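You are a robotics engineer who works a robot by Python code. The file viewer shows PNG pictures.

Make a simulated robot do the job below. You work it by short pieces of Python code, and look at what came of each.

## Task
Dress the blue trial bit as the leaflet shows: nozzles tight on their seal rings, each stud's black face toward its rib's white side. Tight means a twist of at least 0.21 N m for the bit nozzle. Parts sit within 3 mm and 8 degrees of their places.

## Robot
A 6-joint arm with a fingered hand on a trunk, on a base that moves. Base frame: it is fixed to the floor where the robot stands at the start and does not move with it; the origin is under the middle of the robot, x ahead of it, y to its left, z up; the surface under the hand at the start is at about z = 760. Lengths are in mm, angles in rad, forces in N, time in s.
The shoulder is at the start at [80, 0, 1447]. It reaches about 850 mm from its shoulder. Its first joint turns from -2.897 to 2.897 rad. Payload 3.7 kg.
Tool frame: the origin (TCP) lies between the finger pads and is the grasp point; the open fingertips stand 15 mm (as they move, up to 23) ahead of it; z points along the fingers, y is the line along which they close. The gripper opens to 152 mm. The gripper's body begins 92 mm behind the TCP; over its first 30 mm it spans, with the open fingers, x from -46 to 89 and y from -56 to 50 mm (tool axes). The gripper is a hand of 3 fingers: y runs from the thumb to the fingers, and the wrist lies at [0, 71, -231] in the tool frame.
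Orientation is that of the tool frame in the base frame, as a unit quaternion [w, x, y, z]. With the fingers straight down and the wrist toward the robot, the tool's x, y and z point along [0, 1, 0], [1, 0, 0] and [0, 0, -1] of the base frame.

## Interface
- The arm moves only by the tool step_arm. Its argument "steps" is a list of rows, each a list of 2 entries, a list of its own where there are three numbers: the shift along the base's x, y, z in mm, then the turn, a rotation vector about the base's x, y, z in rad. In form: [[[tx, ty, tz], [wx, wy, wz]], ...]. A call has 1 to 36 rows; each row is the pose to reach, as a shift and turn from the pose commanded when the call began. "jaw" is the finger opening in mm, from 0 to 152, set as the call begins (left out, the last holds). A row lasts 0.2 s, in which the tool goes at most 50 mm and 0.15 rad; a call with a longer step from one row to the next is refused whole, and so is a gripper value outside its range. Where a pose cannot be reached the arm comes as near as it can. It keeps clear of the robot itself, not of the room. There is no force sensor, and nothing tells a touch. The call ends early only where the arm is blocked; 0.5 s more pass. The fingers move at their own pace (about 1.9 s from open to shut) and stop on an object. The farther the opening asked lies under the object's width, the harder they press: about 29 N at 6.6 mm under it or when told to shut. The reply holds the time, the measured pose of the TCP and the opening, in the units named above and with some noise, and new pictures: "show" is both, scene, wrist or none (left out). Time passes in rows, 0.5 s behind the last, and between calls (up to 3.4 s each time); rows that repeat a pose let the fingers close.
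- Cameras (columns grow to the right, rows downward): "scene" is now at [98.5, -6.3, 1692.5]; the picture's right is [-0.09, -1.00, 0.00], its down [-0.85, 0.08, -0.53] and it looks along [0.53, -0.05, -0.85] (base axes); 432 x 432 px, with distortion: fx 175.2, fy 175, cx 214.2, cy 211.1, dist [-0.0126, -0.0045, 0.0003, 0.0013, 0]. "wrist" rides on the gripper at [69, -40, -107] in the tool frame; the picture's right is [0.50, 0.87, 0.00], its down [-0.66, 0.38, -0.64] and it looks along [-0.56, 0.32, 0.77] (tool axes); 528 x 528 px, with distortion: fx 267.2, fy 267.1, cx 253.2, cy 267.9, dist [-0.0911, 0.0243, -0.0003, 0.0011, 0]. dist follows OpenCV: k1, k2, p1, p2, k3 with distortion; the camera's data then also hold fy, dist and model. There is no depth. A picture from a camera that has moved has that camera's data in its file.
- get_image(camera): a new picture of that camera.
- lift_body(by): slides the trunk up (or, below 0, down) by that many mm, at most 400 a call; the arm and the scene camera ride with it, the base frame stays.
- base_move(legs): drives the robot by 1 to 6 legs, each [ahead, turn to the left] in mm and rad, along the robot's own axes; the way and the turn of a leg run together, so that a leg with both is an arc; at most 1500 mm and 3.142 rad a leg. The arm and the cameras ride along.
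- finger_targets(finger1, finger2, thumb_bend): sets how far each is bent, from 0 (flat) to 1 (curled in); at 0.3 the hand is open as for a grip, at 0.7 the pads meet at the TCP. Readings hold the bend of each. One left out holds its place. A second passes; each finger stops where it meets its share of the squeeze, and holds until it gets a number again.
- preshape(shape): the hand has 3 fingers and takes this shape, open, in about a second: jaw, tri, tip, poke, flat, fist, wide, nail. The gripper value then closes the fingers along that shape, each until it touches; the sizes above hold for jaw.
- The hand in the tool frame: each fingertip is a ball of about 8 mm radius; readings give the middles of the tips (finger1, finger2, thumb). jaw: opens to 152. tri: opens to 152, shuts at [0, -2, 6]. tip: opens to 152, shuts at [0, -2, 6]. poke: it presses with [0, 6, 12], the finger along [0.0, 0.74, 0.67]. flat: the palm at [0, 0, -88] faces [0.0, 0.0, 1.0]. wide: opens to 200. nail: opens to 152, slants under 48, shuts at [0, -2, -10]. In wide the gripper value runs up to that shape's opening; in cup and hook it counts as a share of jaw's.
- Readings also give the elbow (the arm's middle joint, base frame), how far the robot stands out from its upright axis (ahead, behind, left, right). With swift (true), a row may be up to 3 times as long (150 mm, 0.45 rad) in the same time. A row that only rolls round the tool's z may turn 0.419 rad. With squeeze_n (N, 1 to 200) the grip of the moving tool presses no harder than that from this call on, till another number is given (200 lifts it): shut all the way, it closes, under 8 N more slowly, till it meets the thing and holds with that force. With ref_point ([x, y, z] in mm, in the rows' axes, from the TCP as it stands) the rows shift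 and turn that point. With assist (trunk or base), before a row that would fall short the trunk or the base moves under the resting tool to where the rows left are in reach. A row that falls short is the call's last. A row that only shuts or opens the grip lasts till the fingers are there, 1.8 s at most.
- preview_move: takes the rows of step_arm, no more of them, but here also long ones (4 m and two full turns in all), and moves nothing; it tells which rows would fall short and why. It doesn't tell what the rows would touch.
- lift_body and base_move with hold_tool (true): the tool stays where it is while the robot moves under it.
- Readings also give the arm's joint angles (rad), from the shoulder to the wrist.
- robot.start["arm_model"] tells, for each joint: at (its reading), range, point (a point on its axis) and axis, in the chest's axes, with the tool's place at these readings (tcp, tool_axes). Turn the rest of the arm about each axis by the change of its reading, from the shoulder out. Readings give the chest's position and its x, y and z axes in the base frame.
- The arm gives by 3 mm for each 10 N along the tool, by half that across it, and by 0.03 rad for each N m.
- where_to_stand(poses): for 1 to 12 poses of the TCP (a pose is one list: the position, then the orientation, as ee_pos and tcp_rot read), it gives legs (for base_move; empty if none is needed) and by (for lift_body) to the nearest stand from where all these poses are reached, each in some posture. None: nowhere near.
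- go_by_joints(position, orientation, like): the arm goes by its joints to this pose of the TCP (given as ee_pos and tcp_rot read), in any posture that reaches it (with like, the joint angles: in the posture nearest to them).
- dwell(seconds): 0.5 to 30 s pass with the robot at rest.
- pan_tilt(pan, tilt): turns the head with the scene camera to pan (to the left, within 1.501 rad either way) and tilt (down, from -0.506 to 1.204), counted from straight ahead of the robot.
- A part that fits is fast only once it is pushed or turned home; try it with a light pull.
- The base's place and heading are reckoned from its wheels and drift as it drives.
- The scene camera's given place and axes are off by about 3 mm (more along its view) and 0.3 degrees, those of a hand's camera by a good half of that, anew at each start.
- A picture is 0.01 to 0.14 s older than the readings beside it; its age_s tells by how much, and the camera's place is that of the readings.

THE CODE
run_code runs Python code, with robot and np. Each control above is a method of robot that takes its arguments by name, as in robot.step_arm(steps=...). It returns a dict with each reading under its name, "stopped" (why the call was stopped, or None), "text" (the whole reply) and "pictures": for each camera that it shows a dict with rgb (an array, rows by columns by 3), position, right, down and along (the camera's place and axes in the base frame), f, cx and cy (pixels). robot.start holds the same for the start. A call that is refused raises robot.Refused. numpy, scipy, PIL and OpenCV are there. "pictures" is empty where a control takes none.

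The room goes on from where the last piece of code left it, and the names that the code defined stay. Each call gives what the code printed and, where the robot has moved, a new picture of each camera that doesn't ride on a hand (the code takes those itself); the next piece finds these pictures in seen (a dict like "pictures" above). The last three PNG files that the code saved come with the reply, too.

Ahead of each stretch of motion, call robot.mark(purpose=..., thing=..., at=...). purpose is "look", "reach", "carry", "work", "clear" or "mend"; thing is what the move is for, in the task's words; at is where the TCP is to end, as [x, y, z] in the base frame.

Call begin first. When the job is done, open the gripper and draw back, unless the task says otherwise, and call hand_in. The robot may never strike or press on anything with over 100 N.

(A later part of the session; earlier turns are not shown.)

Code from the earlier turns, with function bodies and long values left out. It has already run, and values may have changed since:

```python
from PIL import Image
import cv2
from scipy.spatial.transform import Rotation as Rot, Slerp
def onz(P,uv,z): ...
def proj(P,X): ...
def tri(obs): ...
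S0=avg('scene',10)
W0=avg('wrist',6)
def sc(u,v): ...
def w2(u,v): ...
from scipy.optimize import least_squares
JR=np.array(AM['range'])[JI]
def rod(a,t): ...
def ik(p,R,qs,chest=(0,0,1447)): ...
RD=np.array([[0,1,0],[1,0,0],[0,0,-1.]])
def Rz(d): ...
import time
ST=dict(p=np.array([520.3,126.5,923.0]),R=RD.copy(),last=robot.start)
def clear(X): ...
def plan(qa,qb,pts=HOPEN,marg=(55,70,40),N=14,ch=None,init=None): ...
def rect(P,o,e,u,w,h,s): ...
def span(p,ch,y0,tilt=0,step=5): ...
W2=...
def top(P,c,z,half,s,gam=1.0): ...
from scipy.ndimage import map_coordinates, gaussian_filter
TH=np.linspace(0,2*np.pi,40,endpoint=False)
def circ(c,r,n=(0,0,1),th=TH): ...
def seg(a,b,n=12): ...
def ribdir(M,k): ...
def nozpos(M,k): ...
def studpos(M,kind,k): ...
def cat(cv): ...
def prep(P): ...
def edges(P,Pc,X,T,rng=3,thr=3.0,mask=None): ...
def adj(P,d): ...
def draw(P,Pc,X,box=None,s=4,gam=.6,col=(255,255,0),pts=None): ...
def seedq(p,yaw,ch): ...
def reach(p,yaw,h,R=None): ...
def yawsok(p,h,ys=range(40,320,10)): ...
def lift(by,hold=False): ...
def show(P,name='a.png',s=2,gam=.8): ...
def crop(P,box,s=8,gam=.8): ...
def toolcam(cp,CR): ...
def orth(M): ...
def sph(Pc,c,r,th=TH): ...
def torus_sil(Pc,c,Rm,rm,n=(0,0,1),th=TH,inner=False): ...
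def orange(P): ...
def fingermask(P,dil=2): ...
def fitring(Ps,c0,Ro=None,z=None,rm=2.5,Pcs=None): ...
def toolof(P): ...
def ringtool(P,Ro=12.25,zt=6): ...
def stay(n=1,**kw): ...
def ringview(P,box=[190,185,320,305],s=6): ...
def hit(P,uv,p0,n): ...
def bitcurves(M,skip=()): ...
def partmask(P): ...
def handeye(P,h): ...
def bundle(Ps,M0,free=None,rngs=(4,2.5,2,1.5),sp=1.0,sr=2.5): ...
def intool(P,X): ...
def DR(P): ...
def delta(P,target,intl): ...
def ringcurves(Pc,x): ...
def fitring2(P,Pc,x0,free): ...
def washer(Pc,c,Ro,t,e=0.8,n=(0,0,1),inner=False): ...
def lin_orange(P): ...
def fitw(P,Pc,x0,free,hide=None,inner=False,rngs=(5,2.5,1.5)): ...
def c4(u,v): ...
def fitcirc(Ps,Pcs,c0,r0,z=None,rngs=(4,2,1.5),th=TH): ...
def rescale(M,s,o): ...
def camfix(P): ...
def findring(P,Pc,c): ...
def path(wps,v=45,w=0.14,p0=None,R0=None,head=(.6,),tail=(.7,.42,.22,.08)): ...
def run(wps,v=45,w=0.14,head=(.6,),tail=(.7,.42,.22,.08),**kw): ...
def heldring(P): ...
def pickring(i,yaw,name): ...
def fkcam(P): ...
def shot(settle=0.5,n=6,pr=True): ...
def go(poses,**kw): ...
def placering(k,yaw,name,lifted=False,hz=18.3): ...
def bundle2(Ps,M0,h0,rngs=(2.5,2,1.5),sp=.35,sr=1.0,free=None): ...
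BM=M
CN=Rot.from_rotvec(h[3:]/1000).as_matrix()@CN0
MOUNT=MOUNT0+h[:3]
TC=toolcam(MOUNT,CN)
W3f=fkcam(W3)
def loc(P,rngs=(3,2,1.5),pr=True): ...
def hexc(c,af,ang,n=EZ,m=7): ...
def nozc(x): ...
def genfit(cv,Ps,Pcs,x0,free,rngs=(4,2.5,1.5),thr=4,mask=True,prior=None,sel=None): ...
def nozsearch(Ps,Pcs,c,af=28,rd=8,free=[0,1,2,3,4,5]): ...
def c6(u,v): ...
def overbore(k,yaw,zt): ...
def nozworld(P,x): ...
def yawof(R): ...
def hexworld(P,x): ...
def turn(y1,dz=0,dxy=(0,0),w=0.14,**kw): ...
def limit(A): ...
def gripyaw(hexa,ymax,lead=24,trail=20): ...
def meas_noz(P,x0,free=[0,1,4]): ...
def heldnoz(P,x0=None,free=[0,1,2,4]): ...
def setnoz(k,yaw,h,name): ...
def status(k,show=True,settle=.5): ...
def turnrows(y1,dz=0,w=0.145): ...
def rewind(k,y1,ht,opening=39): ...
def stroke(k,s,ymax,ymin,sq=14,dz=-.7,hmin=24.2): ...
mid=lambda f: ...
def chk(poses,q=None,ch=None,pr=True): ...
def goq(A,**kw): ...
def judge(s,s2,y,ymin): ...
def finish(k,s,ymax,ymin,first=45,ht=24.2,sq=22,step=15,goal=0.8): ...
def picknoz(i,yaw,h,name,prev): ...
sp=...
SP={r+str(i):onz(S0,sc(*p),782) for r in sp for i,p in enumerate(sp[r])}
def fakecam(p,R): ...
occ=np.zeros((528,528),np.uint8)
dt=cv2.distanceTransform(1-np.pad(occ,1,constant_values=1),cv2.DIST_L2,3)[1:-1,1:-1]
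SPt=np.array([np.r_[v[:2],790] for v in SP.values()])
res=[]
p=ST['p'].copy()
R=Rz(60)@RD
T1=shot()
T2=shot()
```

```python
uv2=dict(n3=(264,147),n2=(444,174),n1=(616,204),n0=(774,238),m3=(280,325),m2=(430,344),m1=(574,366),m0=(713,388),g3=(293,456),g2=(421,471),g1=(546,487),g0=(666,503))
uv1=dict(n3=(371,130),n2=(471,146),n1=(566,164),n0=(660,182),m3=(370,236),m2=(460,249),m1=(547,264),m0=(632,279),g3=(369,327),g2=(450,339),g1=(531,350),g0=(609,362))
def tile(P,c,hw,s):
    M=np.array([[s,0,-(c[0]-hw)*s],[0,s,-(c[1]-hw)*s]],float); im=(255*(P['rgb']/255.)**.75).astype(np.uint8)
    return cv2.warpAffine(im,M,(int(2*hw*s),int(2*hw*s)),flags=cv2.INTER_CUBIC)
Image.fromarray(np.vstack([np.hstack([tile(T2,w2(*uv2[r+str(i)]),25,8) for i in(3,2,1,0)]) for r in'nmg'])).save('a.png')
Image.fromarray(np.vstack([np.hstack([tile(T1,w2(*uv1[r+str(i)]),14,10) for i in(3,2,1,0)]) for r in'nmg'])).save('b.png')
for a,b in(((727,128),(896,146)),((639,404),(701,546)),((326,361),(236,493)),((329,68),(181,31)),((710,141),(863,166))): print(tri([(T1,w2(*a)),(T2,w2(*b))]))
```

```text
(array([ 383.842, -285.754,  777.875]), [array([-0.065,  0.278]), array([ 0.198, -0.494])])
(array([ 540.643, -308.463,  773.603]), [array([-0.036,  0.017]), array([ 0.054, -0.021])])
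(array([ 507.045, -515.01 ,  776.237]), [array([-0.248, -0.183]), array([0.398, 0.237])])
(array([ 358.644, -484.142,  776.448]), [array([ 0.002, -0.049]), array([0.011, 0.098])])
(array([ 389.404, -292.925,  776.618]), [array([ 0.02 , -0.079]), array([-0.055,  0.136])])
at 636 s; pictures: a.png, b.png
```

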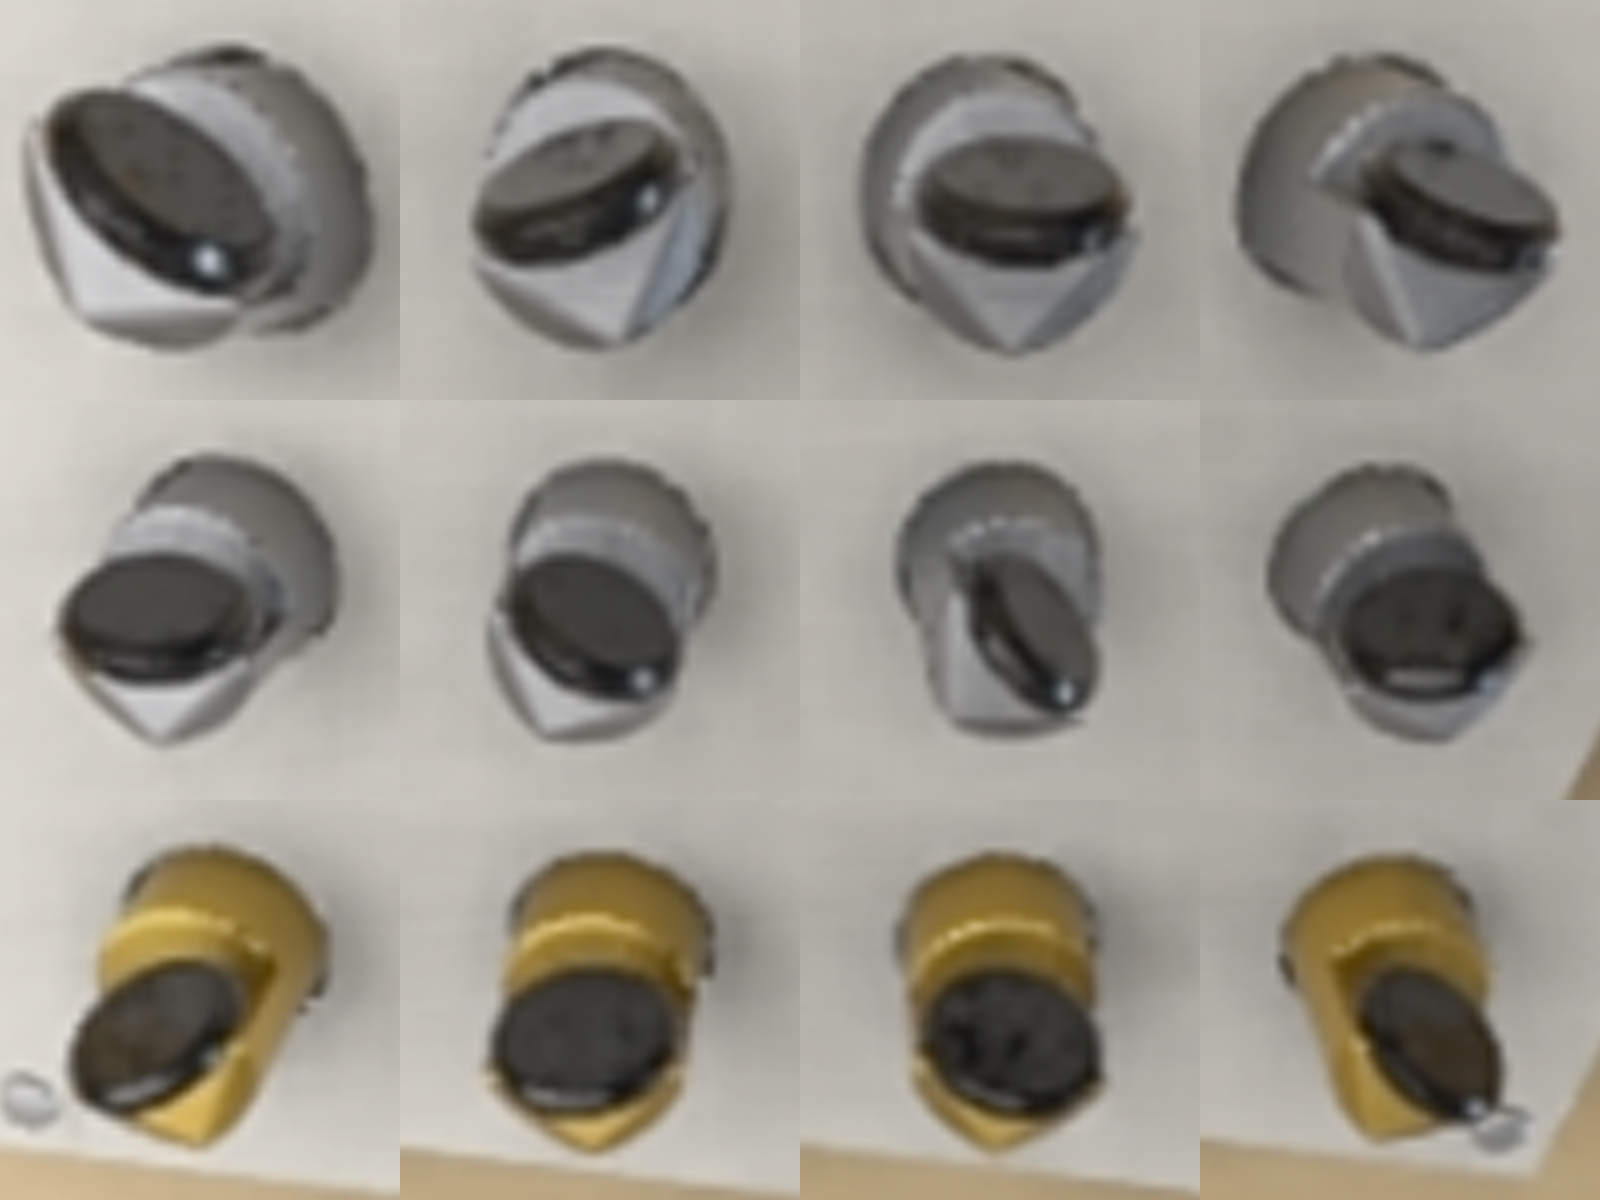

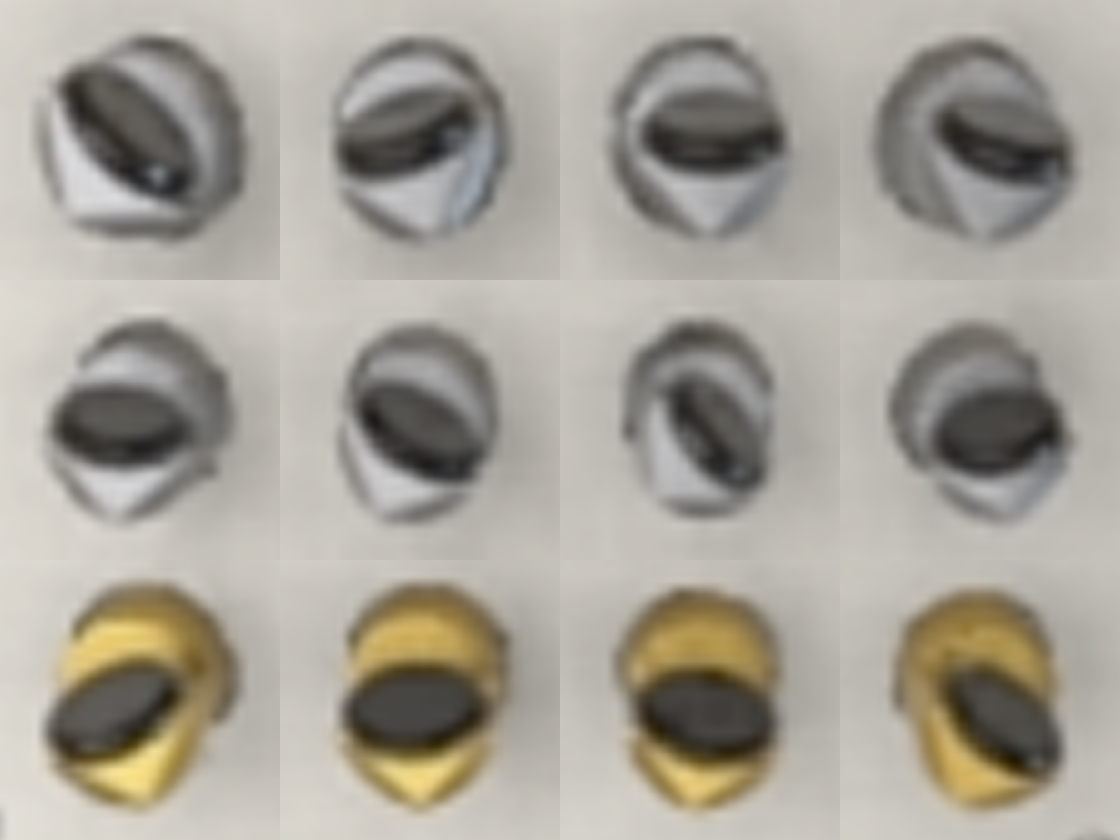

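```python
def darkblob(P,uv,rad):
    f=P['rgb'].astype(float); g=f.max(2); x0,y0=int(uv[0]),int(uv[1]); sub=g[y0-rad:y0+rad+1,x0-rad:x0+rad+1]
    m=cv2.morphologyEx((sub<72).astype(np.uint8),cv2.MORPH_OPEN,np.ones((2,2),np.uint8)); n,lab,st,ce=cv2.connectedComponentsWithStats(m); i=1+np.argmax(st[1:,4]); return ce[i]+[x0-rad,y0-rad]
DC={}
for k in uv2:
    X,e=tri([(T1,darkblob(T1,w2(*uv1[k]),12)),(T2,darkblob(T2,w2(*uv2[k]),22))]); DC[k]=X; print(k,X.round(1),np.round(e,1).tolist())
def t8(k,u,v):
    c=w2(*uv2[k]); col=3-int(k[1]); row='nmg'.index(k[0]); return (c[0]-25+(u-400*col)/8,c[1]-25+(v-400*row)/8)
def t10(k,u,v):
    c=w2(*uv1[k]); col=3-int(k[1]); row='nmg'.index(k[0]); return (c[0]-14+(u-280*col)/10,c[1]-14+(v-280*row)/10)
for k,a,b in(('n3',(84,318),(72,217)),('n1',(1012,350),(708,232)),('n0',(1420,348),(985,230)),('m3',(160,738),(117,515)),('m2',(544,735),(390,510)),('g3',(203,1145),(143,803)),('g2',(592,1152),(418,803)),('g1',(995,1150),(697,803))):
    X,e=tri([(T2,t8(k,*a)),(T1,t10(k,*b))]); print('apex',k,X.round(1),(X-DC[k]).round(1),np.round(e,1).tolist())
```

```text
n3 [ 384.6 -463.3  795.5] [[-0.1, -0.3], [0.1, 0.5]]
n2 [ 392.6 -415.3  800. ] [[-0.1, -0.2], [0.3, 0.3]]
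n1 [ 401.3 -365.3  785.4] [[0.2, -0.4], [-0.4, 0.7]]
n0 [ 409.  -315.9  789.7] [[0.2, -0.4], [-0.4, 0.6]]
m3 [ 433.4 -472.2  793. ] [[-0.1, -0.1], [0.2, 0.2]]
m2 [ 441.5 -423.   792.7] [[-0.4, -0.2], [0.7, 0.2]]
m1 [ 450.8 -373.1  788.9] [[-0.2, 0.1], [0.4, -0.1]]
m0 [ 458.6 -324.   787.4] [[-0.1, 0.1], [0.2, -0.1]]
g3 [ 483.7 -481.8  792. ] [[-0.1, -0.1], [0.1, 0.1]]
g2 [ 491.2 -431.5  792.7] [[-0.0, -0.0], [0.1, 0.0]]
g1 [ 498.4 -382.1  794.5] [[-0.1, 0.0], [0.2, -0.0]]
g0 [ 507.8 -331.9  791.5] [[-0.2, 0.1], [0.3, -0.1]]
apex n3 [ 390.3 -470.5  797.3] [ 5.7 -7.2  1.8] [[0.0, 0.0], [-0.0, -0.0]]
apex n1 [ 407.3 -368.2  800.6] [ 6.  -2.9 15.2] [[0.2, -0.2], [-0.1, 0.1]]
apex n0 [ 415.2 -320.2  798.9] [ 6.2 -4.3  9.2] [[0.6, -0.9], [-0.3, 0.5]]
apex m3 [ 440.3 -473.8  798.1] [ 6.9 -1.6  5.1] [[-0.1, -0.1], [0.1, 0.1]]
apex m2 [ 446.5 -426.9  801.2] [ 5.  -3.9  8.5] [[0.8, 0.3], [-0.5, -0.2]]
apex g3 [ 491.4 -479.1  798.2] [7.7 2.7 6.2] [[-0.3, -0.2], [0.2, 0.1]]
apex g2 [ 499.  -432.3  799.4] [ 7.7 -0.8  6.7] [[-0.1, -0.0], [0.0, 0.0]]
apex g1 [ 505.6 -384.5  800.8] [ 7.3 -2.5  6.3] [[0.3, -0.0], [-0.2, 0.0]]
at 636 s; pictures: none, as the robot has not moved
```

```python
# stud frame: origin on the axis at the shoulder, x toward the black face, z up the axis
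def studframe(th,tx=0,ty=0,base=np.eye(3)):
    return base@Rot.from_rotvec([tx,ty,0]).as_matrix()@Rz(th)
def studcurves(Pc,S,o,F,Lvis=None,parts='dsbt'):
    cam=Pc['position']; out=[]; ex,ey,ez=F.T
    rk=np.radians(S['rake']); n=ex*np.cos(rk)+ez*np.sin(rk); c=o+ex*S['ox']+ez*S['zc']
    if 'd' in parts:
        th=TH; up=ez*np.cos(rk)-ex*np.sin(rk); e=.4
        C=c+(S['rd']-e)*(np.cos(th)[:,None]*ey+np.sin(th)[:,None]*up); T=-np.sin(th)[:,None]*ey+np.cos(th)[:,None]*up
        V=C-cam; V/=np.linalg.norm(V,axis=1)[:,None]; N=np.cross(T,V); N/=np.linalg.norm(N,axis=1)[:,None]; N*=np.sign((N*(C-c)).sum(1))[:,None]
        out.append((C+np.sign(N@n)[:,None]*n*(S['td']/2-e)+e*N,T))
    def arc(c0,r,a): return c0+r*(np.cos(a)[:,None]*ex+np.sin(a)[:,None]*ey),-np.sin(a)[:,None]*ex+np.cos(a)[:,None]*ey
    v=cam-o; ac=np.arctan2(v@ey,v@ex)
    if 's' in parts: out.append(arc(o,S['Rs'],np.radians(np.linspace(-62,62,14))))
    if 'b' in parts: out.append(arc(o-ez*Lvis,S['Rb'],ac+np.radians(np.linspace(-75,75,14))))
    if 'c' in parts:
        for sg in(-1,1):
            a=ac+sg*np.arccos(min(1,S['R']/np.hypot(v@ex,v@ey))); p=o+S['R']*(np.cos(a)*ex+np.sin(a)*ey); out.append(seg(p,p-ez*Lvis,8))
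    if 't' in parts:
        ap=o-ex*S['ax']+ez*S['az']
        for sg in(-1,1): out.append(seg(ap,ap+ex*S['tl']+ey*sg*S['tw'],7))
    return np.vstack([a for a,b in out]),np.vstack([b for a,b in out])
TH0=dict(n3=128,n2=190,n1=168,n0=148,m3=172,m2=140,m1=122,m0=185,g3=203,g2=178,g1=166,g0=132)
SG=dict(rake=20,ox=.5,zc=5.5,rd=6.7,td=2.6,Rs=7.3,Rb=7.7,R=7.5,ax=7.2,az=11,tl=4.5,tw=4.5,zs=787.5)
SO=dict(SG,Rs=8.8,Rb=9.2,R=9.,rd=8,zc=6.5,ax=8.7,az=12.5,tl=5.5,tw=5.5,zs=787)
ZT=775.5
def fitset(keys,S,views,init,free,rngs=(3,2,1.5,1.2),parts='dsbt'):
    S=dict(S); n=len(free); x=np.r_[[S[k] for k in free],np.concatenate([init[k] for k in keys]),np.zeros(3)]
    def un(x): return dict(S,**dict(zip(free,x))),x[n:-3].reshape(-1,3),x[-3:]
    def allc(x,j):
        S_,Z,d=un(x); Pc=views[j] if j==0 else adj(views[j],np.r_[d,0,0,0]); cs=[studcurves(Pc,S_,np.r_[z[:2],S_['zs']],Rz(z[2]),S_['zs']-ZT,parts) for z in Z]
        return Pc,np.vstack([a for a,b in cs]),np.vstack([b for a,b in cs])
    for rng in rngs:
        E=[]
        for j,P in enumerate(views):
            Pc,X,T=allc(x,j); E.append(edges(P,Pc,X,T,rng*(1 if j==0 else .7),4))
        def f(x):
            o=[]
            for j,e in enumerate(E):
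                Pc,X,T=allc(x,j); o.append(((proj(Pc,X)-e[0])*e[1]).sum(1)[e[2]])
            return np.r_[np.concatenate(o),x[-3:]*[1,1,2]]
        r=least_squares(f,x,loss='cauchy',f_scale=.4,max_nfev=15); x=r.x
    S,Z,d=un(x); return S,dict(zip(keys,Z)),d,np.median(np.abs(r.fun))
init={k:np.r_[onz(T2,darkblob(T2,w2(*uv2[k]),22),793.5)[:2],TH0[k]] for k in uv2}
gk=[k for k in uv2 if k[0]!='g']; ok_=[k for k in uv2 if k[0]=='g']
fr=['rake','ox','zc','rd','td','Rs','Rb','az','tw','zs']
t=time.time(); SG,ZG,d,e=fitset(gk,SG,[T2,T1],init,fr); print({k:round(float(v),2) for k,v in SG.items()},d,e)
SO,ZO,d,e=fitset(ok_,SO,[T2,T1],init,fr); print({k:round(float(v),2) for k,v in SO.items()},d,e,time.time()-t)
ZS={**ZG,**ZO}; print({k:v.round(1).tolist() for k,v in ZS.items()})
def shp(k): return SO if k[0]=='g' else SG
def tiled(P,Pc,X,c,hw,s):
    im=tile(P,c,hw,s)
    for p in proj(Pc,X): cv2.circle(im,(int(round((p[0]-c[0]+hw)*s)),int(round((p[1]-c[1]+hw)*s))),2,(255,0,0),-1)
    return im
Image.fromarray(np.vstack([np.hstack([tiled(T2,T2,studcurves(T2,shp(k),np.r_[ZS[k][:2],shp(k)['zs']],Rz(ZS[k][2]),shp(k)['zs']-ZT)[0],w2(*uv2[k]),25,8) for k in[r+str(i) for i in(3,2,1,0)]]) for r in'nmg'])).save('a.png')
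```

```text
{'rake': 20.71, 'ox': 1.62, 'zc': 8.41, 'rd': 6.93, 'td': 2.01, 'Rs': 7.84, 'Rb': 9.0, 'R': 7.5, 'ax': 7.2, 'az': 10.11, 'tl': 4.5, 'tw': 5.73, 'zs': 785.96} [ 0.088  0.022 -0.01 ] 0.15954852443293654
{'rake': 22.73, 'ox': 1.79, 'zc': 10.36, 'rd': 8.69, 'td': -0.01, 'Rs': 9.3, 'Rb': 10.5, 'R': 9.0, 'ax': 8.7, 'az': 14.25, 'tl': 5.5, 'tw': 9.59, 'zs': 785.31} [ 0.04  -0.012 -0.05 ] 0.1379024921905495 10.960010290145874
{'n3': [384.7, -465.6, 135.2], 'n2': [392.8, -416.5, 193.9], 'n1': [400.6, -367.5, 181.5], 'n0': [408.5, -318.4, 173.0], 'm3': [433.7, -473.5, 170.7], 'm2': [441.7, -424.4, 149.6], 'm1': [449.6, -375.5, 137.2], 'm0': [457.4, -326.5, 194.3], 'g3': [482.8, -481.4, 192.6], 'g2': [490.7, -432.5, 181.6], 'g1': [498.6, -383.5, 170.5], 'g0': [506.5, -334.5, 155.3]}
at 636 s; pictures: a.png
```

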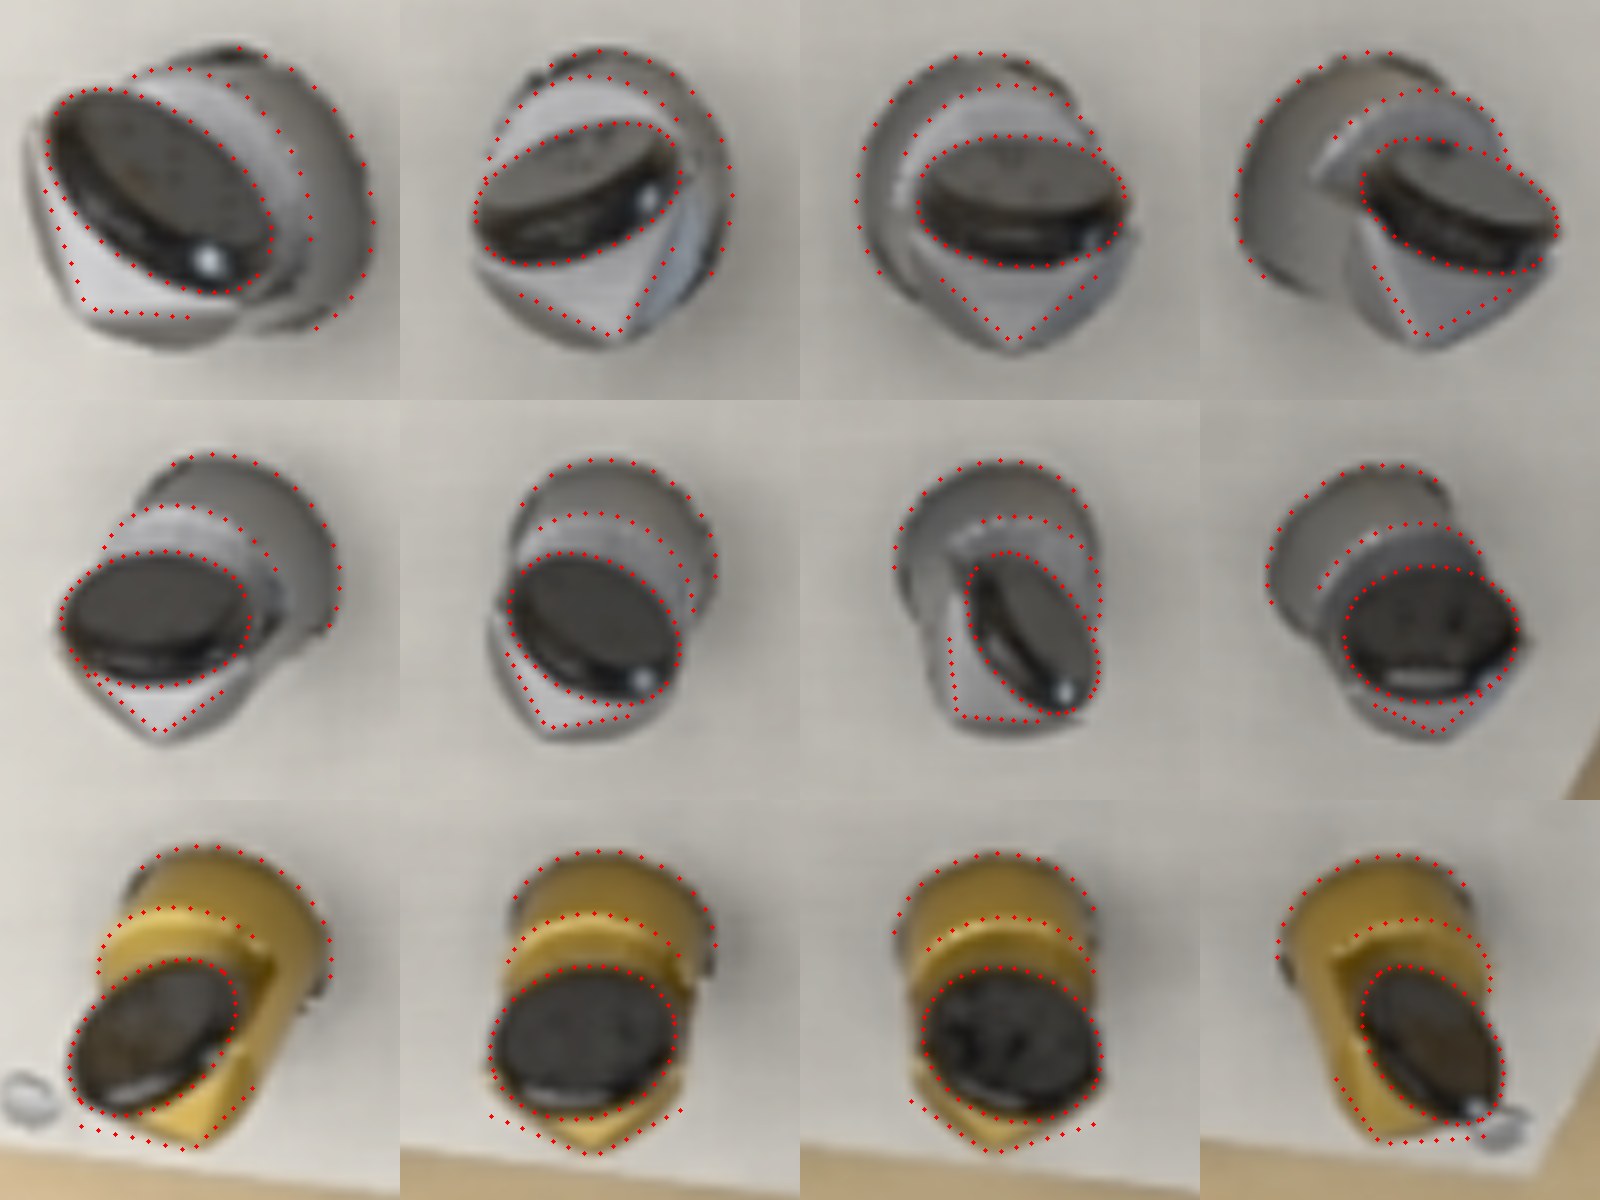

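```python
Pc=loc(W3f,pr=False)
def bottomfit(kind,k,r):
    p,n=studpos(BM,kind,k); out=[]
    for dep in np.arange(8,22,.5):
        C,T=circ(p-n*dep,r,n); V=Pc['position']-C; hitp=C+V*(dep/(V@n))[:,None]; vis=np.linalg.norm(hitp-p,axis=1)<r-1.2
        if vis.sum()<4: out.append(0); continue
        L=prep(W3f); uv=proj(Pc,C[vis]); u2=proj(Pc,C[vis]+(p-n*dep-C[vis])*.06); u3=proj(Pc,C[vis]-(p-n*dep-C[vis])*.06)
        g=lambda u:np.stack([map_coordinates(L[...,c],[u[:,1],u[:,0]],order=1) for c in range(3)],-1)
        out.append(np.linalg.norm(g(u2)-g(u3),axis=1).mean())
    return np.arange(8,22,.5)[np.argmax(out)]
print({a+str(k):bottomfit(a,k,9.8 if a=='o' else 8.1) for a in'imo' for k in range(4)})
def Rtool(yaw,kind=None,k=0):
    R=Rz(yaw)@RD
    if kind=='o': R=rod(ribdir(BM,k)[1],np.radians(BM['tl']))@R
    return R
def solve(p,R,h,yaw):
    ch=np.array([0,-1,h]); best=None
    for y in (yaw,):
        q,e=ik(np.array(p,float),R,seedq(p,y,ch),ch)
        if e<.3 and q[2]>.4: return q,np.minimum(q-JR[:,0],JR[:,1]-q).min()
    return None,-1
def rng_(ys):
    out=[]
    for y in ys:
        if out and y-out[-1][1]==5: out[-1][1]=y
        else: out.append([y,y])
    return out
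t=time.time(); PLACE={}
for kind in'imo':
    for k in range(4):
        p,n=studpos(BM,kind,k); tab={}
        for y in range(20,320,5):
            R=Rtool(y,kind,k); hs=[h for h in((1475,1440,1400,1350) if kind!='o' else (1475,1420,1360,1300,1240,1180)) if solve(p+n*17,R,h,y)[1]>.05 and solve(p+n*50,R,h,y)[1]>.03]
            if hs: tab[y]=hs
        PLACE[kind+str(k)]=tab; print(kind,k,rng_(list(tab)),round(time.time()-t))
```

```text
{'i0': np.float64(14.5), 'i1': np.float64(14.0), 'i2': np.float64(15.0), 'i3': np.float64(15.0), 'm0': np.float64(14.0), 'm1': np.float64(15.0), 'm2': np.float64(15.0), 'm3': np.float64(15.0), 'o0': np.float64(8.0), 'o1': np.float64(8.0), 'o2': np.float64(14.0), 'o3': np.float64(14.0)}
i 0 [[65, 160], [180, 275]] 4
i 1 [[75, 160], [180, 260]] 9
i 2 [[70, 150], [175, 255]] 14
i 3 [[60, 155], [175, 270]] 19
m 0 [[55, 160], [185, 285]] 24
m 1 [[80, 160], [185, 260]] 28
m 2 [[70, 150], [170, 250]] 31
m 3 [[40, 150], [175, 280]] 36
o 0 [[100, 165], [185, 255]] 44
o 1 [[80, 165], [185, 285]] 52
o 2 [[45, 145], [155, 250]] 57
o 3 [[90, 150], [170, 220]] 63
at 636 s; pictures: none, as the robot has not moved
```

```python
t=time.time(); PICK={}
for s_ in ZS:
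    p=np.r_[ZS[s_][:2],792.]; tab={}
    for y in range(10,270,5):
        R=Rz(y)@RD; hs=[h for h in(1360,1320,1280,1240,1200,1160,1120) if solve(p,R,h,y)[1]>.05 and solve(p+[0,0,30],R,h,y)[1]>.03]
        if hs: tab[y]=hs
    PICK[s_]=tab; print(s_,round(ZS[s_][2]),rng_(list(tab)),round(time.time()-t))
```

```text
n3 135 [[20, 115], [130, 225]] 7
n2 194 [[20, 115], [135, 235]] 13
n1 182 [[15, 120], [140, 250]] 18
n0 173 [[10, 125], [145, 260]] 25
m3 171 [[35, 115], [135, 215]] 31
m2 150 [[30, 120], [140, 230]] 37
m1 137 [[25, 125], [145, 245]] 42
m0 194 [[30, 130], [150, 250]] 47
g3 193 [[70, 120], [140, 190]] 53
g2 182 [[50, 125], [140, 220]] 59
g1 170 [[35, 125], [145, 240]] 64
g0 155 [[40, 130], [150, 245]] 69
at 636 s; pictures: none, as the robot has not moved
```

```python
def fingerballs(rt):
    prof=[(rt,6,8),(rt+4.3,5.3,10.3),(rt+10,0,10.5),(rt+15,-5,10.5),(rt+19.5,-9.5,11),(rt+25,-18,11),(rt+31,-28,11.5)]
    return np.array([[r*np.cos(a),r*np.sin(a),z,b] for a in np.radians([30,150,270]) for r,z,b in prof])
def studpts(o,F,S):
    a=np.radians(np.arange(0,360,30)); P=[np.c_[S['R']*np.cos(a),S['R']*np.sin(a),0*a]]
    b=np.radians(np.arange(90,271,30)); P+=[np.c_[S['R']*np.cos(b),S['R']*np.sin(b),0*b+S['az']*f] for f in(.5,1)]
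    rk=np.radians(S['rake']); P+=[np.c_[S['ox']-S['rd']*np.sin(a)*np.sin(rk),S['rd']*np.cos(a),S['zc']+S['rd']*np.sin(a)*np.cos(rk)]]
    return o+np.vstack(P)@F.T
SG['R']=7.9; SO['R']=9.5
def holeframe(kind,k):
    p,n=studpos(BM,kind,k); v=ribdir(BM,k)[1]; return p,np.c_[v,np.cross(n,v),n]
def clearance(kind,k,yaw,placed,op=3):
    p,F=holeframe(kind,k); S=SO if kind=='o' else SG; R=Rtool(yaw,kind,k); B=fingerballs(S['R']+7+op); C=p+F[:,2]*16.7+B[:,:3]@R.T
    m=99
    for q in placed:
        p2,F2=holeframe(q[0],int(q[1])); X=studpts(p2+F2[:,2]*9,F2,SO if q[0]=='o' else SG)
        m=min(m,(np.linalg.norm(C[:,None]-X[None],axis=2)-B[:,3:]).min())
    for j in range(4):
        X=circ(nozpos(BM,j)+[0,0,20],16)[0]; m=min(m,(np.linalg.norm(C[:,None]-X[None],axis=2)-B[:,3:]).min())
    return m
TGT=[BM['yaw']+135+90*k for k in range(4)]
for kind,placed in(('i',['i1','i2','i3']),('i',['i1']),('i',['i3']),('m',['i0','i1','i2','i3','m1','m2','m3']),('o',['i0','i1','i2','i3','m0','m1','m2','m3'])):
    print(kind,placed,{f:round(clearance(kind,0,TGT[0]+f,placed),1) for f in range(0,120,10)})
```

```text
i ['i1', 'i2', 'i3'] {0: np.float64(-2.7), 10: np.float64(1.6), 20: np.float64(4.5), 30: np.float64(5.1), 40: np.float64(4.5), 50: np.float64(1.7), 60: np.float64(-2.6), 70: np.float64(-4.3), 80: np.float64(-1.1), 90: np.float64(-1.4), 100: np.float64(-4.7), 110: np.float64(-5.1)}
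i ['i1'] {0: np.float64(-2.7), 10: np.float64(1.6), 20: np.float64(4.5), 30: np.float64(5.1), 40: np.float64(4.5), 50: np.float64(5.1), 60: np.float64(6.8), 70: np.float64(9.0), 80: np.float64(3.5), 90: np.float64(-1.4), 100: np.float64(-4.7), 110: np.float64(-5.1)}
i ['i3'] {0: np.float64(6.7), 10: np.float64(5.0), 20: np.float64(4.5), 30: np.float64(5.1), 40: np.float64(4.5), 50: np.float64(1.7), 60: np.float64(-2.6), 70: np.float64(-4.3), 80: np.float64(-1.1), 90: np.float64(4.1), 100: np.float64(7.4), 110: np.float64(9.6)}
m ['i0', 'i1', 'i2', 'i3', 'm1', 'm2', 'm3'] {0: np.float64(-4.1), 10: np.float64(-7.0), 20: np.float64(-8.6), 30: np.float64(-9.4), 40: np.float64(-7.4), 50: np.float64(-7.5), 60: np.float64(-4.1), 70: np.float64(-0.4), 80: np.float64(3.3), 90: np.float64(5.2), 100: np.float64(3.3), 110: np.float64(-0.4)}
o ['i0', 'i1', 'i2', 'i3', 'm0', 'm1', 'm2', 'm3'] {0: np.float64(3.1), 10: np.float64(0.2), 20: np.float64(-3.8), 30: np.float64(-6.4), 40: np.float64(-5.0), 50: np.float64(-1.7), 60: np.float64(2.6), 70: np.float64(6.6), 80: np.float64(10.4), 90: np.float64(14.2), 100: np.float64(10.4), 110: np.float64(6.6)}
at 636 s; pictures: none, as the robot has not moved
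```

```python
import itertools, functools
YG=np.arange(0,120,2.5)
def cl_tab(C_of,X):
    out=[]
    for y in YG:
        C,b=C_of(y); out.append((np.linalg.norm(C[:,None]-X[None],axis=2)-b[:,None]).min())
    return np.array(out)
TCL={}; HCL={}
for a in ZS:
    B=fingerballs(shp(a)['R']+8+4)
    for b in ZS:
        if a!=b and np.linalg.norm(ZS[a][:2]-ZS[b][:2])<75:
            TCL[a,b]=cl_tab(lambda y:(np.r_[ZS[a][:2],792.2]+B[:,:3]@(Rz(y)@RD).T,B[:,3]),studpts(np.r_[ZS[b][:2],shp(b)['zs']],Rz(ZS[b][2]),shp(b)))
HOLES=[a+str(k) for a in'imo' for k in range(4)]
for a in HOLES:
    p,F=holeframe(a[0],int(a[1])); B=fingerballs((SO if a[0]=='o' else SG)['R']+10)
    for b in HOLES:
        p2,F2=holeframe(b[0],int(b[1]))
        if a!=b and np.linalg.norm(p-p2)<75: HCL[a,b]=cl_tab(lambda y:(p+F[:,2]*16.7+B[:,:3]@Rtool(y,a[0],int(a[1])).T,B[:,3]),studpts(p2+F2[:,2]*9,F2,SO if b[0]=='o' else SG))
def look(t,y): return t[int(round((y%120)/2.5))%48]
def branch(tab,y):
    r=rng_(list(tab))
    for i,(a,b) in enumerate(r):
        if a<=y<=b: return 'BA'[i],min(y-a,b-y)
    return None,0
OPT={}
for s_ in ZS:
    for hname in HOLES:
        if (s_[0]=='g')!=(hname[0]=='o'): continue
        L=[]
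        for y in np.arange(10,270,2.5):
            b1,m1=branch(PICK[s_],y); y2=(y+TGT[int(hname[1])]-ZS[s_][2])%360; b2,m2=branch(PLACE[hname],y2)
            if b1 and b2: L.append((y,y2,b1,b2,min(m1,m2)))
        OPT[s_,hname]=L
@functools.lru_cache(None)
def best(gone,filled,br):
    if len(filled)==12: return 0,()
    kind='imo'[len(filled)//4]; res=(1e9,())
    for hname in HOLES:
        if hname[0]!=kind or hname in filled: continue
        for s_ in ZS:
            if s_ in gone or (s_,hname) not in OPT: continue
            tt=[TCL[s_,b] for b in ZS if b not in gone and (s_,b) in TCL]; hh=[HCL[hname,b] for b in filled if (hname,b) in HCL]
            tt=np.min(tt,0) if tt else np.full(48,20.); hh=np.min(hh,0) if hh else np.full(48,20.); bb={}
            for y,y2,b1,b2,m in OPT[s_,hname]:
                c1,c2=look(tt,y),look(hh,y2)
                if c1<0 or c2<2: continue
                c=12*(b1!=br)+10*(b1!=b2)+max(0,5-c1)**2*.5+max(0,5.5-c2)**2*.6+max(0,10-m)**2*.05
                if b2 not in bb or c<bb[b2][0]: bb[b2]=(c,(s_,hname,float(y),round(float(y2),1),b1+b2,round(float(c1),1),round(float(c2),1),round(float(m))))
            for b2,(c,stp) in bb.items():
                r=best(gone|{s_},filled|{hname},b2)
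                if c+r[0]<res[0]: res=(c+r[0],(stp,)+r[1])
    return res
t=time.time(); c,PLAN=best(frozenset(),frozenset(),'B'); print(c,time.time()-t)
for p in PLAN: print(p,PICK[p[0]].get(int(round(p[2]/5)*5)),PLACE[p[1]].get(int(round(p[3]/5)*5)))
```

```text
59.67117286706785 2.2891182899475098
('n3', 'i0', 85.0, 75.6, 'BB', 11.8, 20.0, 11) [1360, 1320, 1280, 1240, 1200, 1160, 1120] [1475, 1440]
('m0', 'i1', 67.5, 89.0, 'BB', 3.1, 11.7, 14) [1360, 1320, 1280, 1240, 1200, 1160] [1475, 1440]
('m3', 'i2', 82.5, 217.6, 'BA', 6.5, 10.8, 32) [1280, 1240, 1200, 1160, 1120] [1475, 1440, 1400, 1350]
('m2', 'i3', 197.5, 83.7, 'AB', 4.4, 5.4, 24) [1280, 1240, 1200, 1160, 1120] [1475, 1440, 1400]
('n0', 'm2', 15.0, 147.8, 'BB', 16.5, 4.0, 2) [1360] [1475, 1440]
('n1', 'm3', 25.0, 239.3, 'BA', 4.4, 4.9, 10) [1320, 1280] [1475, 1440, 1400, 1350]
('m1', 'm0', 225.0, 213.6, 'AA', 12.7, 5.8, 20) [1280, 1240, 1200] [1475, 1440, 1400, 1350]
('n2', 'm1', 170.0, 191.9, 'AA', 20.0, 4.6, 7) [1360, 1320, 1280, 1240, 1200, 1160, 1120] [1475, 1440, 1400, 1350]
('g0', 'o0', 232.5, 203.0, 'AA', 5.7, 9.1, 12) [1280, 1240, 1200, 1160] [1420, 1360, 1300, 1240]
('g3', 'o1', 172.5, 195.7, 'AA', 9.7, 12.2, 11) [1200, 1160, 1120] [1475, 1420, 1360, 1300]
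('g1', 'o3', 232.5, 97.8, 'AB', 5.8, 4.8, 8) [1200, 1160, 1120] [1300, 1240]
('g2', 'o2', 55.0, 179.2, 'BA', 20.0, 5.0, 5) [1160, 1120] [1475, 1420, 1360, 1300]
at 636 s; pictures: none, as the robot has not moved
```

```python
ZT=774.3
SG,ZG,d,e=fitset(gk,dict(SG,zs=785),[T2,T1],ZS,fr,rngs=(2,1.5,1.2)); SO,ZO,d,e2=fitset(ok_,dict(SO,zs=784.2,td=2,tw=6,az=12),[T2,T1],ZS,fr,rngs=(2,1.5,1.2),parts='dsb'); ZS={**ZG,**ZO}
print({k:round(float(v),2) for k,v in SG.items()},{k:round(float(v),2) for k,v in SO.items()},e,e2,np.linalg.norm(ZS['n3'][:2]-ZS['n0'][:2])/3)
BIAS=np.array([-3.0,4.3,2.0])
s_,hn,yp,yq=PLAN[0][:4]; c=np.r_[ZS[s_][:2],SG['zs']]; R=Rz(yp)@RD
robot.mark(purpose='reach',thing='grey stud 1',at=(c+[0,0,6.5]).round().tolist())
run([(c-BIAS+[8,6,52],Rz(yp-3)@RD),(c-BIAS+[0,0,38],R)],v=22,w=.08,jaw=28)
P=shot()
def fitstud(P,Pc,S,o,F,free,Lvis=None,parts='dsbt',rngs=(4,2.5,1.5),mask=True,prior=None):
    def fr_(x): return o+x[:3],F@Rot.from_rotvec([x[4],x[5],0]).as_matrix()@Rz(x[3])
    cv=lambda x:studcurves(Pc,S,*fr_(x),Lvis,parts)
    x,e,n=genfit(cv,[P],[Pc],np.zeros(6),free,rngs=rngs,mask=mask,prior=prior)
    return fr_(x)+(x,e,n,cv(x)[0])
def az(F): return np.degrees(np.arctan2(F[1,0],F[0,0]))%360
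o,F,x,e,n,X=fitstud(P,P,SG,c,Rz(ZS[s_][2]),[0,1,3],SG['zs']-ZT,rngs=(6,3,1.5)); print(o,az(F),x,e,n)
o2,F2,x2,e,n,X2=fitstud(P,P,SG,o,F,[0,1,2,3],SG['zs']-ZT); print(o2,az(F2),e,n)
Image.fromarray(np.hstack([tiled(P,P,X,proj(P,o+[0,0,4]),40,8),tile(P,proj(P,o+[0,0,4]),40,8)])).save('a.png')
```

```text
{'rake': 21.11, 'ox': 1.63, 'zc': 8.47, 'rd': 6.99, 'td': 1.91, 'Rs': 7.89, 'Rb': 9.05, 'R': 7.9, 'ax': 7.2, 'az': 10.41, 'tl': 4.5, 'tw': 5.78, 'zs': 784.87} {'rake': 22.82, 'ox': 1.7, 'zc': 10.37, 'rd': 8.73, 'td': -0.05, 'Rs': 9.3, 'Rb': 10.48, 'R': 9.5, 'ax': 8.7, 'az': -17904748.31, 'tl': 5.5, 'tw': -12477916.51, 'zs': 784.28} 0.16249075818674977 0.12138548895277707 50.03919944348875
t 638.7 fk [ 385.  -466.9  822.9] err [-2.8  3.5  2.1] [ 0.2  0.1 -0.2] grip 33.1 q [ 0.9   0.68  0.89 -0.52 -1.09 -2.26] h 1330.2 
shot 137 fk [ 385.6 -466.   823.2] fk-cmd [-2.1  4.3  2.3] grip 26.3 tips [[17.2, 10.4, 6.2], [-17.7, 9.8, 5.8], [-0.2, -22.0, 6.3]]
[ 386.379 -466.02   784.871] 136.80187944342538 [1.602 0.04  0.    1.736 0.    0.   ] 0.24 61
[ 385.159 -466.711  787.716] 135.0452693835288 0.28 59
at 639 s; pictures: scene, a.png
```

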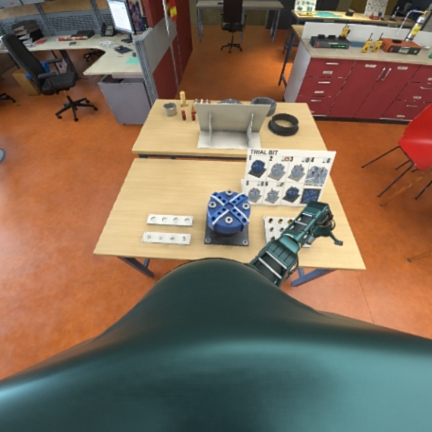

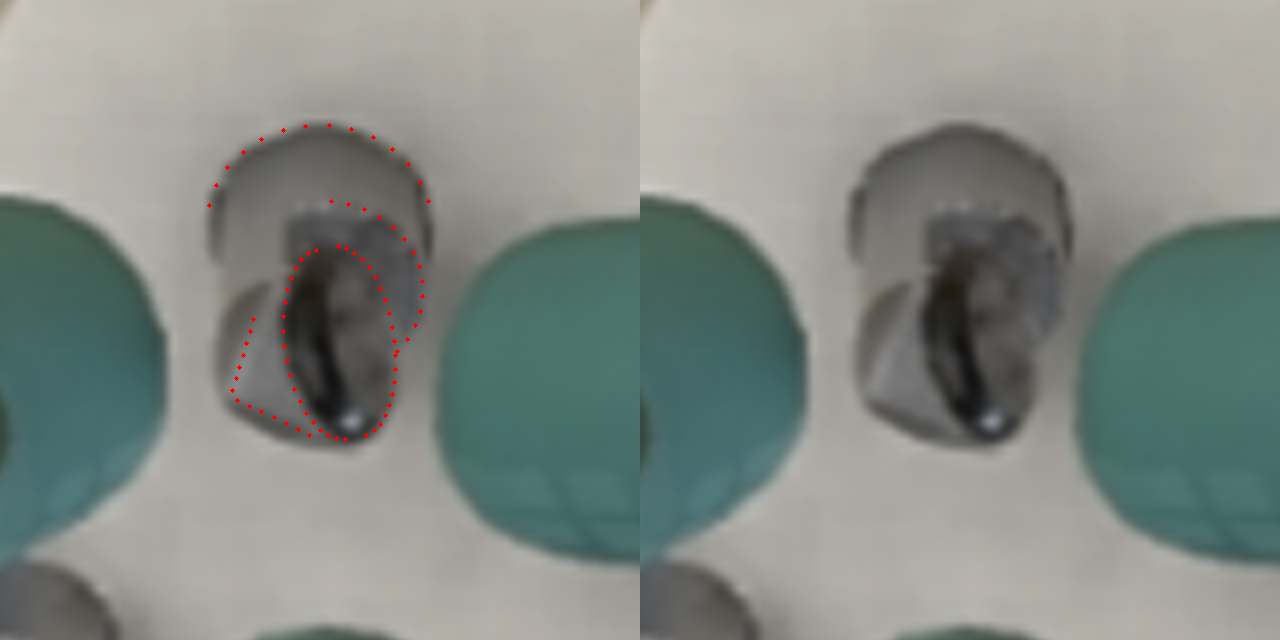

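```python
SO.update(az=12.5,tw=7.0)
P['d']=np.zeros(6); om=(o+o2)/2; d=delta(P,om,[0,0.3,7.0]); print(d)
run([(ST['p']+[d[0],d[1],d[2]*.4],R),(ST['p']+d,R)],v=12,tail=(.6,.25))
P=shot(); o,F,x,e,n,X=fitstud(P,P,SG,om,F2,[0,1,2,3],SG['zs']-ZT); print(o,az(F),e,n,'in tool',(o-toolof(P)[0])@toolof(P)[1])
Image.fromarray(np.hstack([tiled(P,P,X,proj(P,o+[0,0,2]),45,8),tile(P,proj(P,o+[0,0,2]),45,8)])).save('a.png')
```

```text
[  0.131  -0.664 -29.893]
t 640.5 fk [ 385.2 -466.8  792.9] err [-2.8  4.2  2. ] [ 0.3  0.1 -0.2] grip 27.0 q [ 0.9   0.72  0.71 -0.56 -0.97 -2.17] h 1330.2 
shot 138 fk [ 385.2 -466.9  793. ] fk-cmd [-2.7  4.2  2. ] grip 27.0 tips [[19.2, 11.7, 5.4], [-19.0, 11.7, 5.1], [-0.3, -23.4, 6.8]]
[ 386.068 -466.149  784.769] 138.9725633413959 0.22 49 in tool [-0.824  0.745  8.214]
at 641 s; pictures: scene, a.png
```

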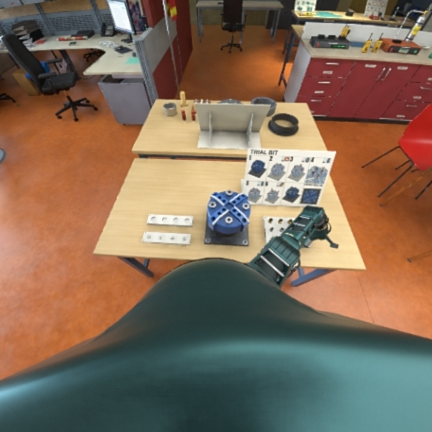

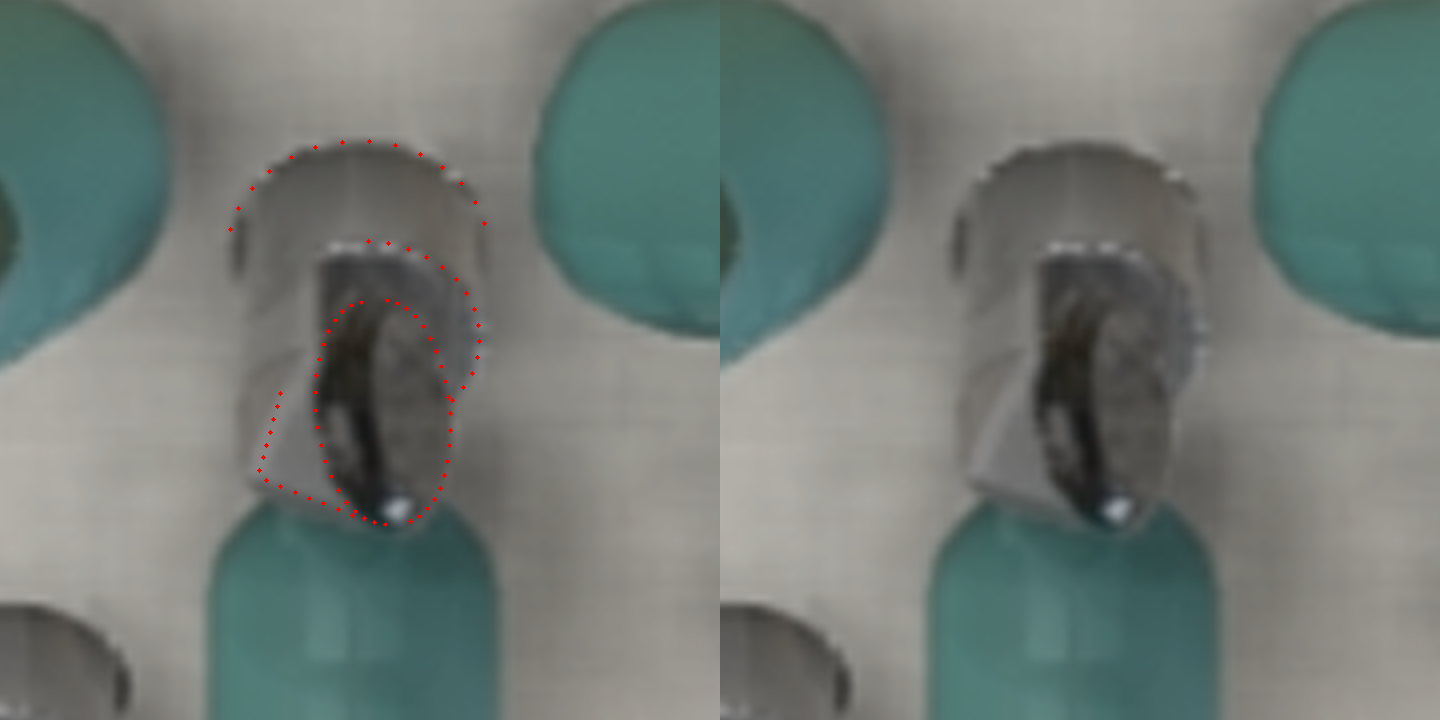

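```python
go([(ST['p']+[0.3,0.2,-2.2],R)]); stay(1,jaw=0,squeeze_n=10); P=shot(0)
tp,tR=toolof(P); o_,F_,x,e,n,X=fitstud(P,P,SG,o,F,[0,1,2,3],SG['zs']-ZT); print(o_,az(F_),e,n,'in tool',(o_-tp)@tR)
Image.fromarray(np.hstack([tiled(P,P,X,proj(P,o+[0,0,2]),45,8),tile(P,proj(P,o+[0,0,2]),45,8)])).save('a.png')
```

```text
t 641.5 fk [ 385.9 -466.4  791.9] err [-2.3  4.4  3.2] [ 0.2  0.1 -0.2] grip 27.1 q [ 0.9   0.72  0.71 -0.57 -0.96 -2.16] h 1330.3 
t 642.9 fk [ 385.4 -466.1  790.9] err [-2.8  4.7  2.1] [-0.   0.2 -0.2] grip 10.5 q [ 0.9   0.71  0.71 -0.57 -0.96 -2.16] h 1330.2 
shot 139 fk [ 385.4 -466.1  790.9] fk-cmd [-2.8  4.7  2.1] grip 10.5 tips [[11.5, 6.5, 5.8], [-11.8, 7.1, 5.7], [0.1, -11.6, 5.8]]
[ 385.182 -465.239  785.208] 137.06095300552266 0.26 29 in tool [0.289 0.89  5.651]
at 643 s; pictures: scene, a.png
```

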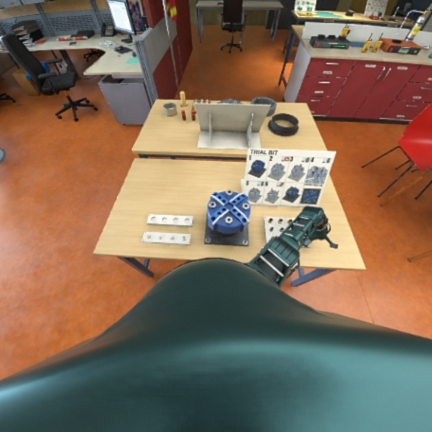

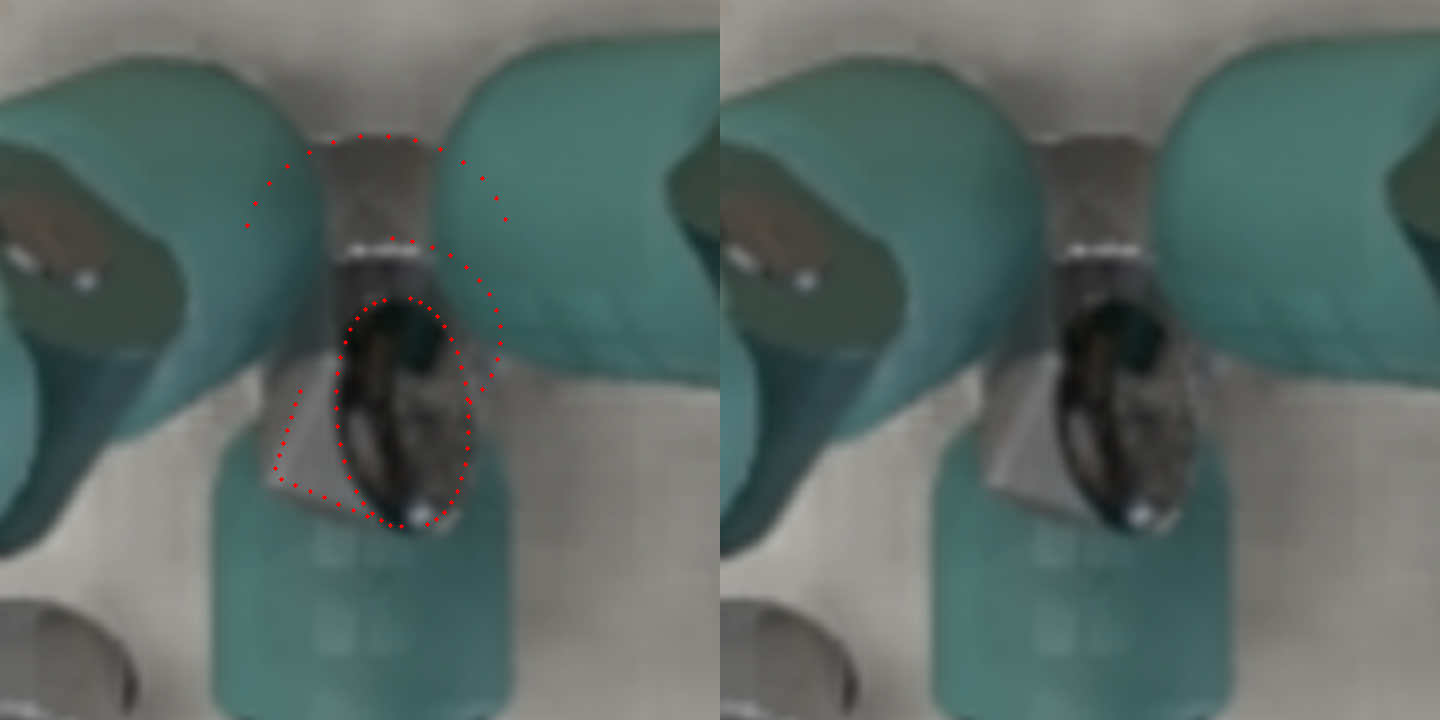

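```python
robot.mark(purpose='carry',thing='grey stud 1',at=(studpos(BM,'i',0)[0]+[0,0,17]).round().tolist())
HO=(o_-tp)@tR; HF=tR.T@F_
lift(1470-ST['last']['chest position'][2]); P=shot(0)
o1,F1,x,e,n,X=fitstud(P,TC,SG,HO,HF,[0,1,3],None,parts='dt',mask=False,rngs=(3,2,1.5)); print(o1,x,e,n)
X2=np.vstack([X]+[circ(o1+[0,0,L],7.9)[0] for L in(20,24)])
Image.fromarray(np.hstack([tiled(P,TC,X2,proj(TC,o1+[0,0,3]),45,8),tile(P,proj(TC,o1+[0,0,3]),45,8)])).save('a.png')
```

```text
t 645.3 lift: chest 1330.2 -> 1469.4 pos [386.0, -465.6, 929.7] err [-2.2  5.2  1.1] None
shot 140 fk [ 385.4 -466.5  931. ] fk-cmd [-2.8  4.3  2.4] grip 10.4 tips [[11.5, 6.5, 5.8], [-11.8, 7.1, 5.7], [0.1, -11.6, 5.8]]
[0.231 1.342 5.651] [-0.059  0.452  0.     3.699  0.     0.   ] 0.32 46
at 645 s; pictures: scene, a.png
```

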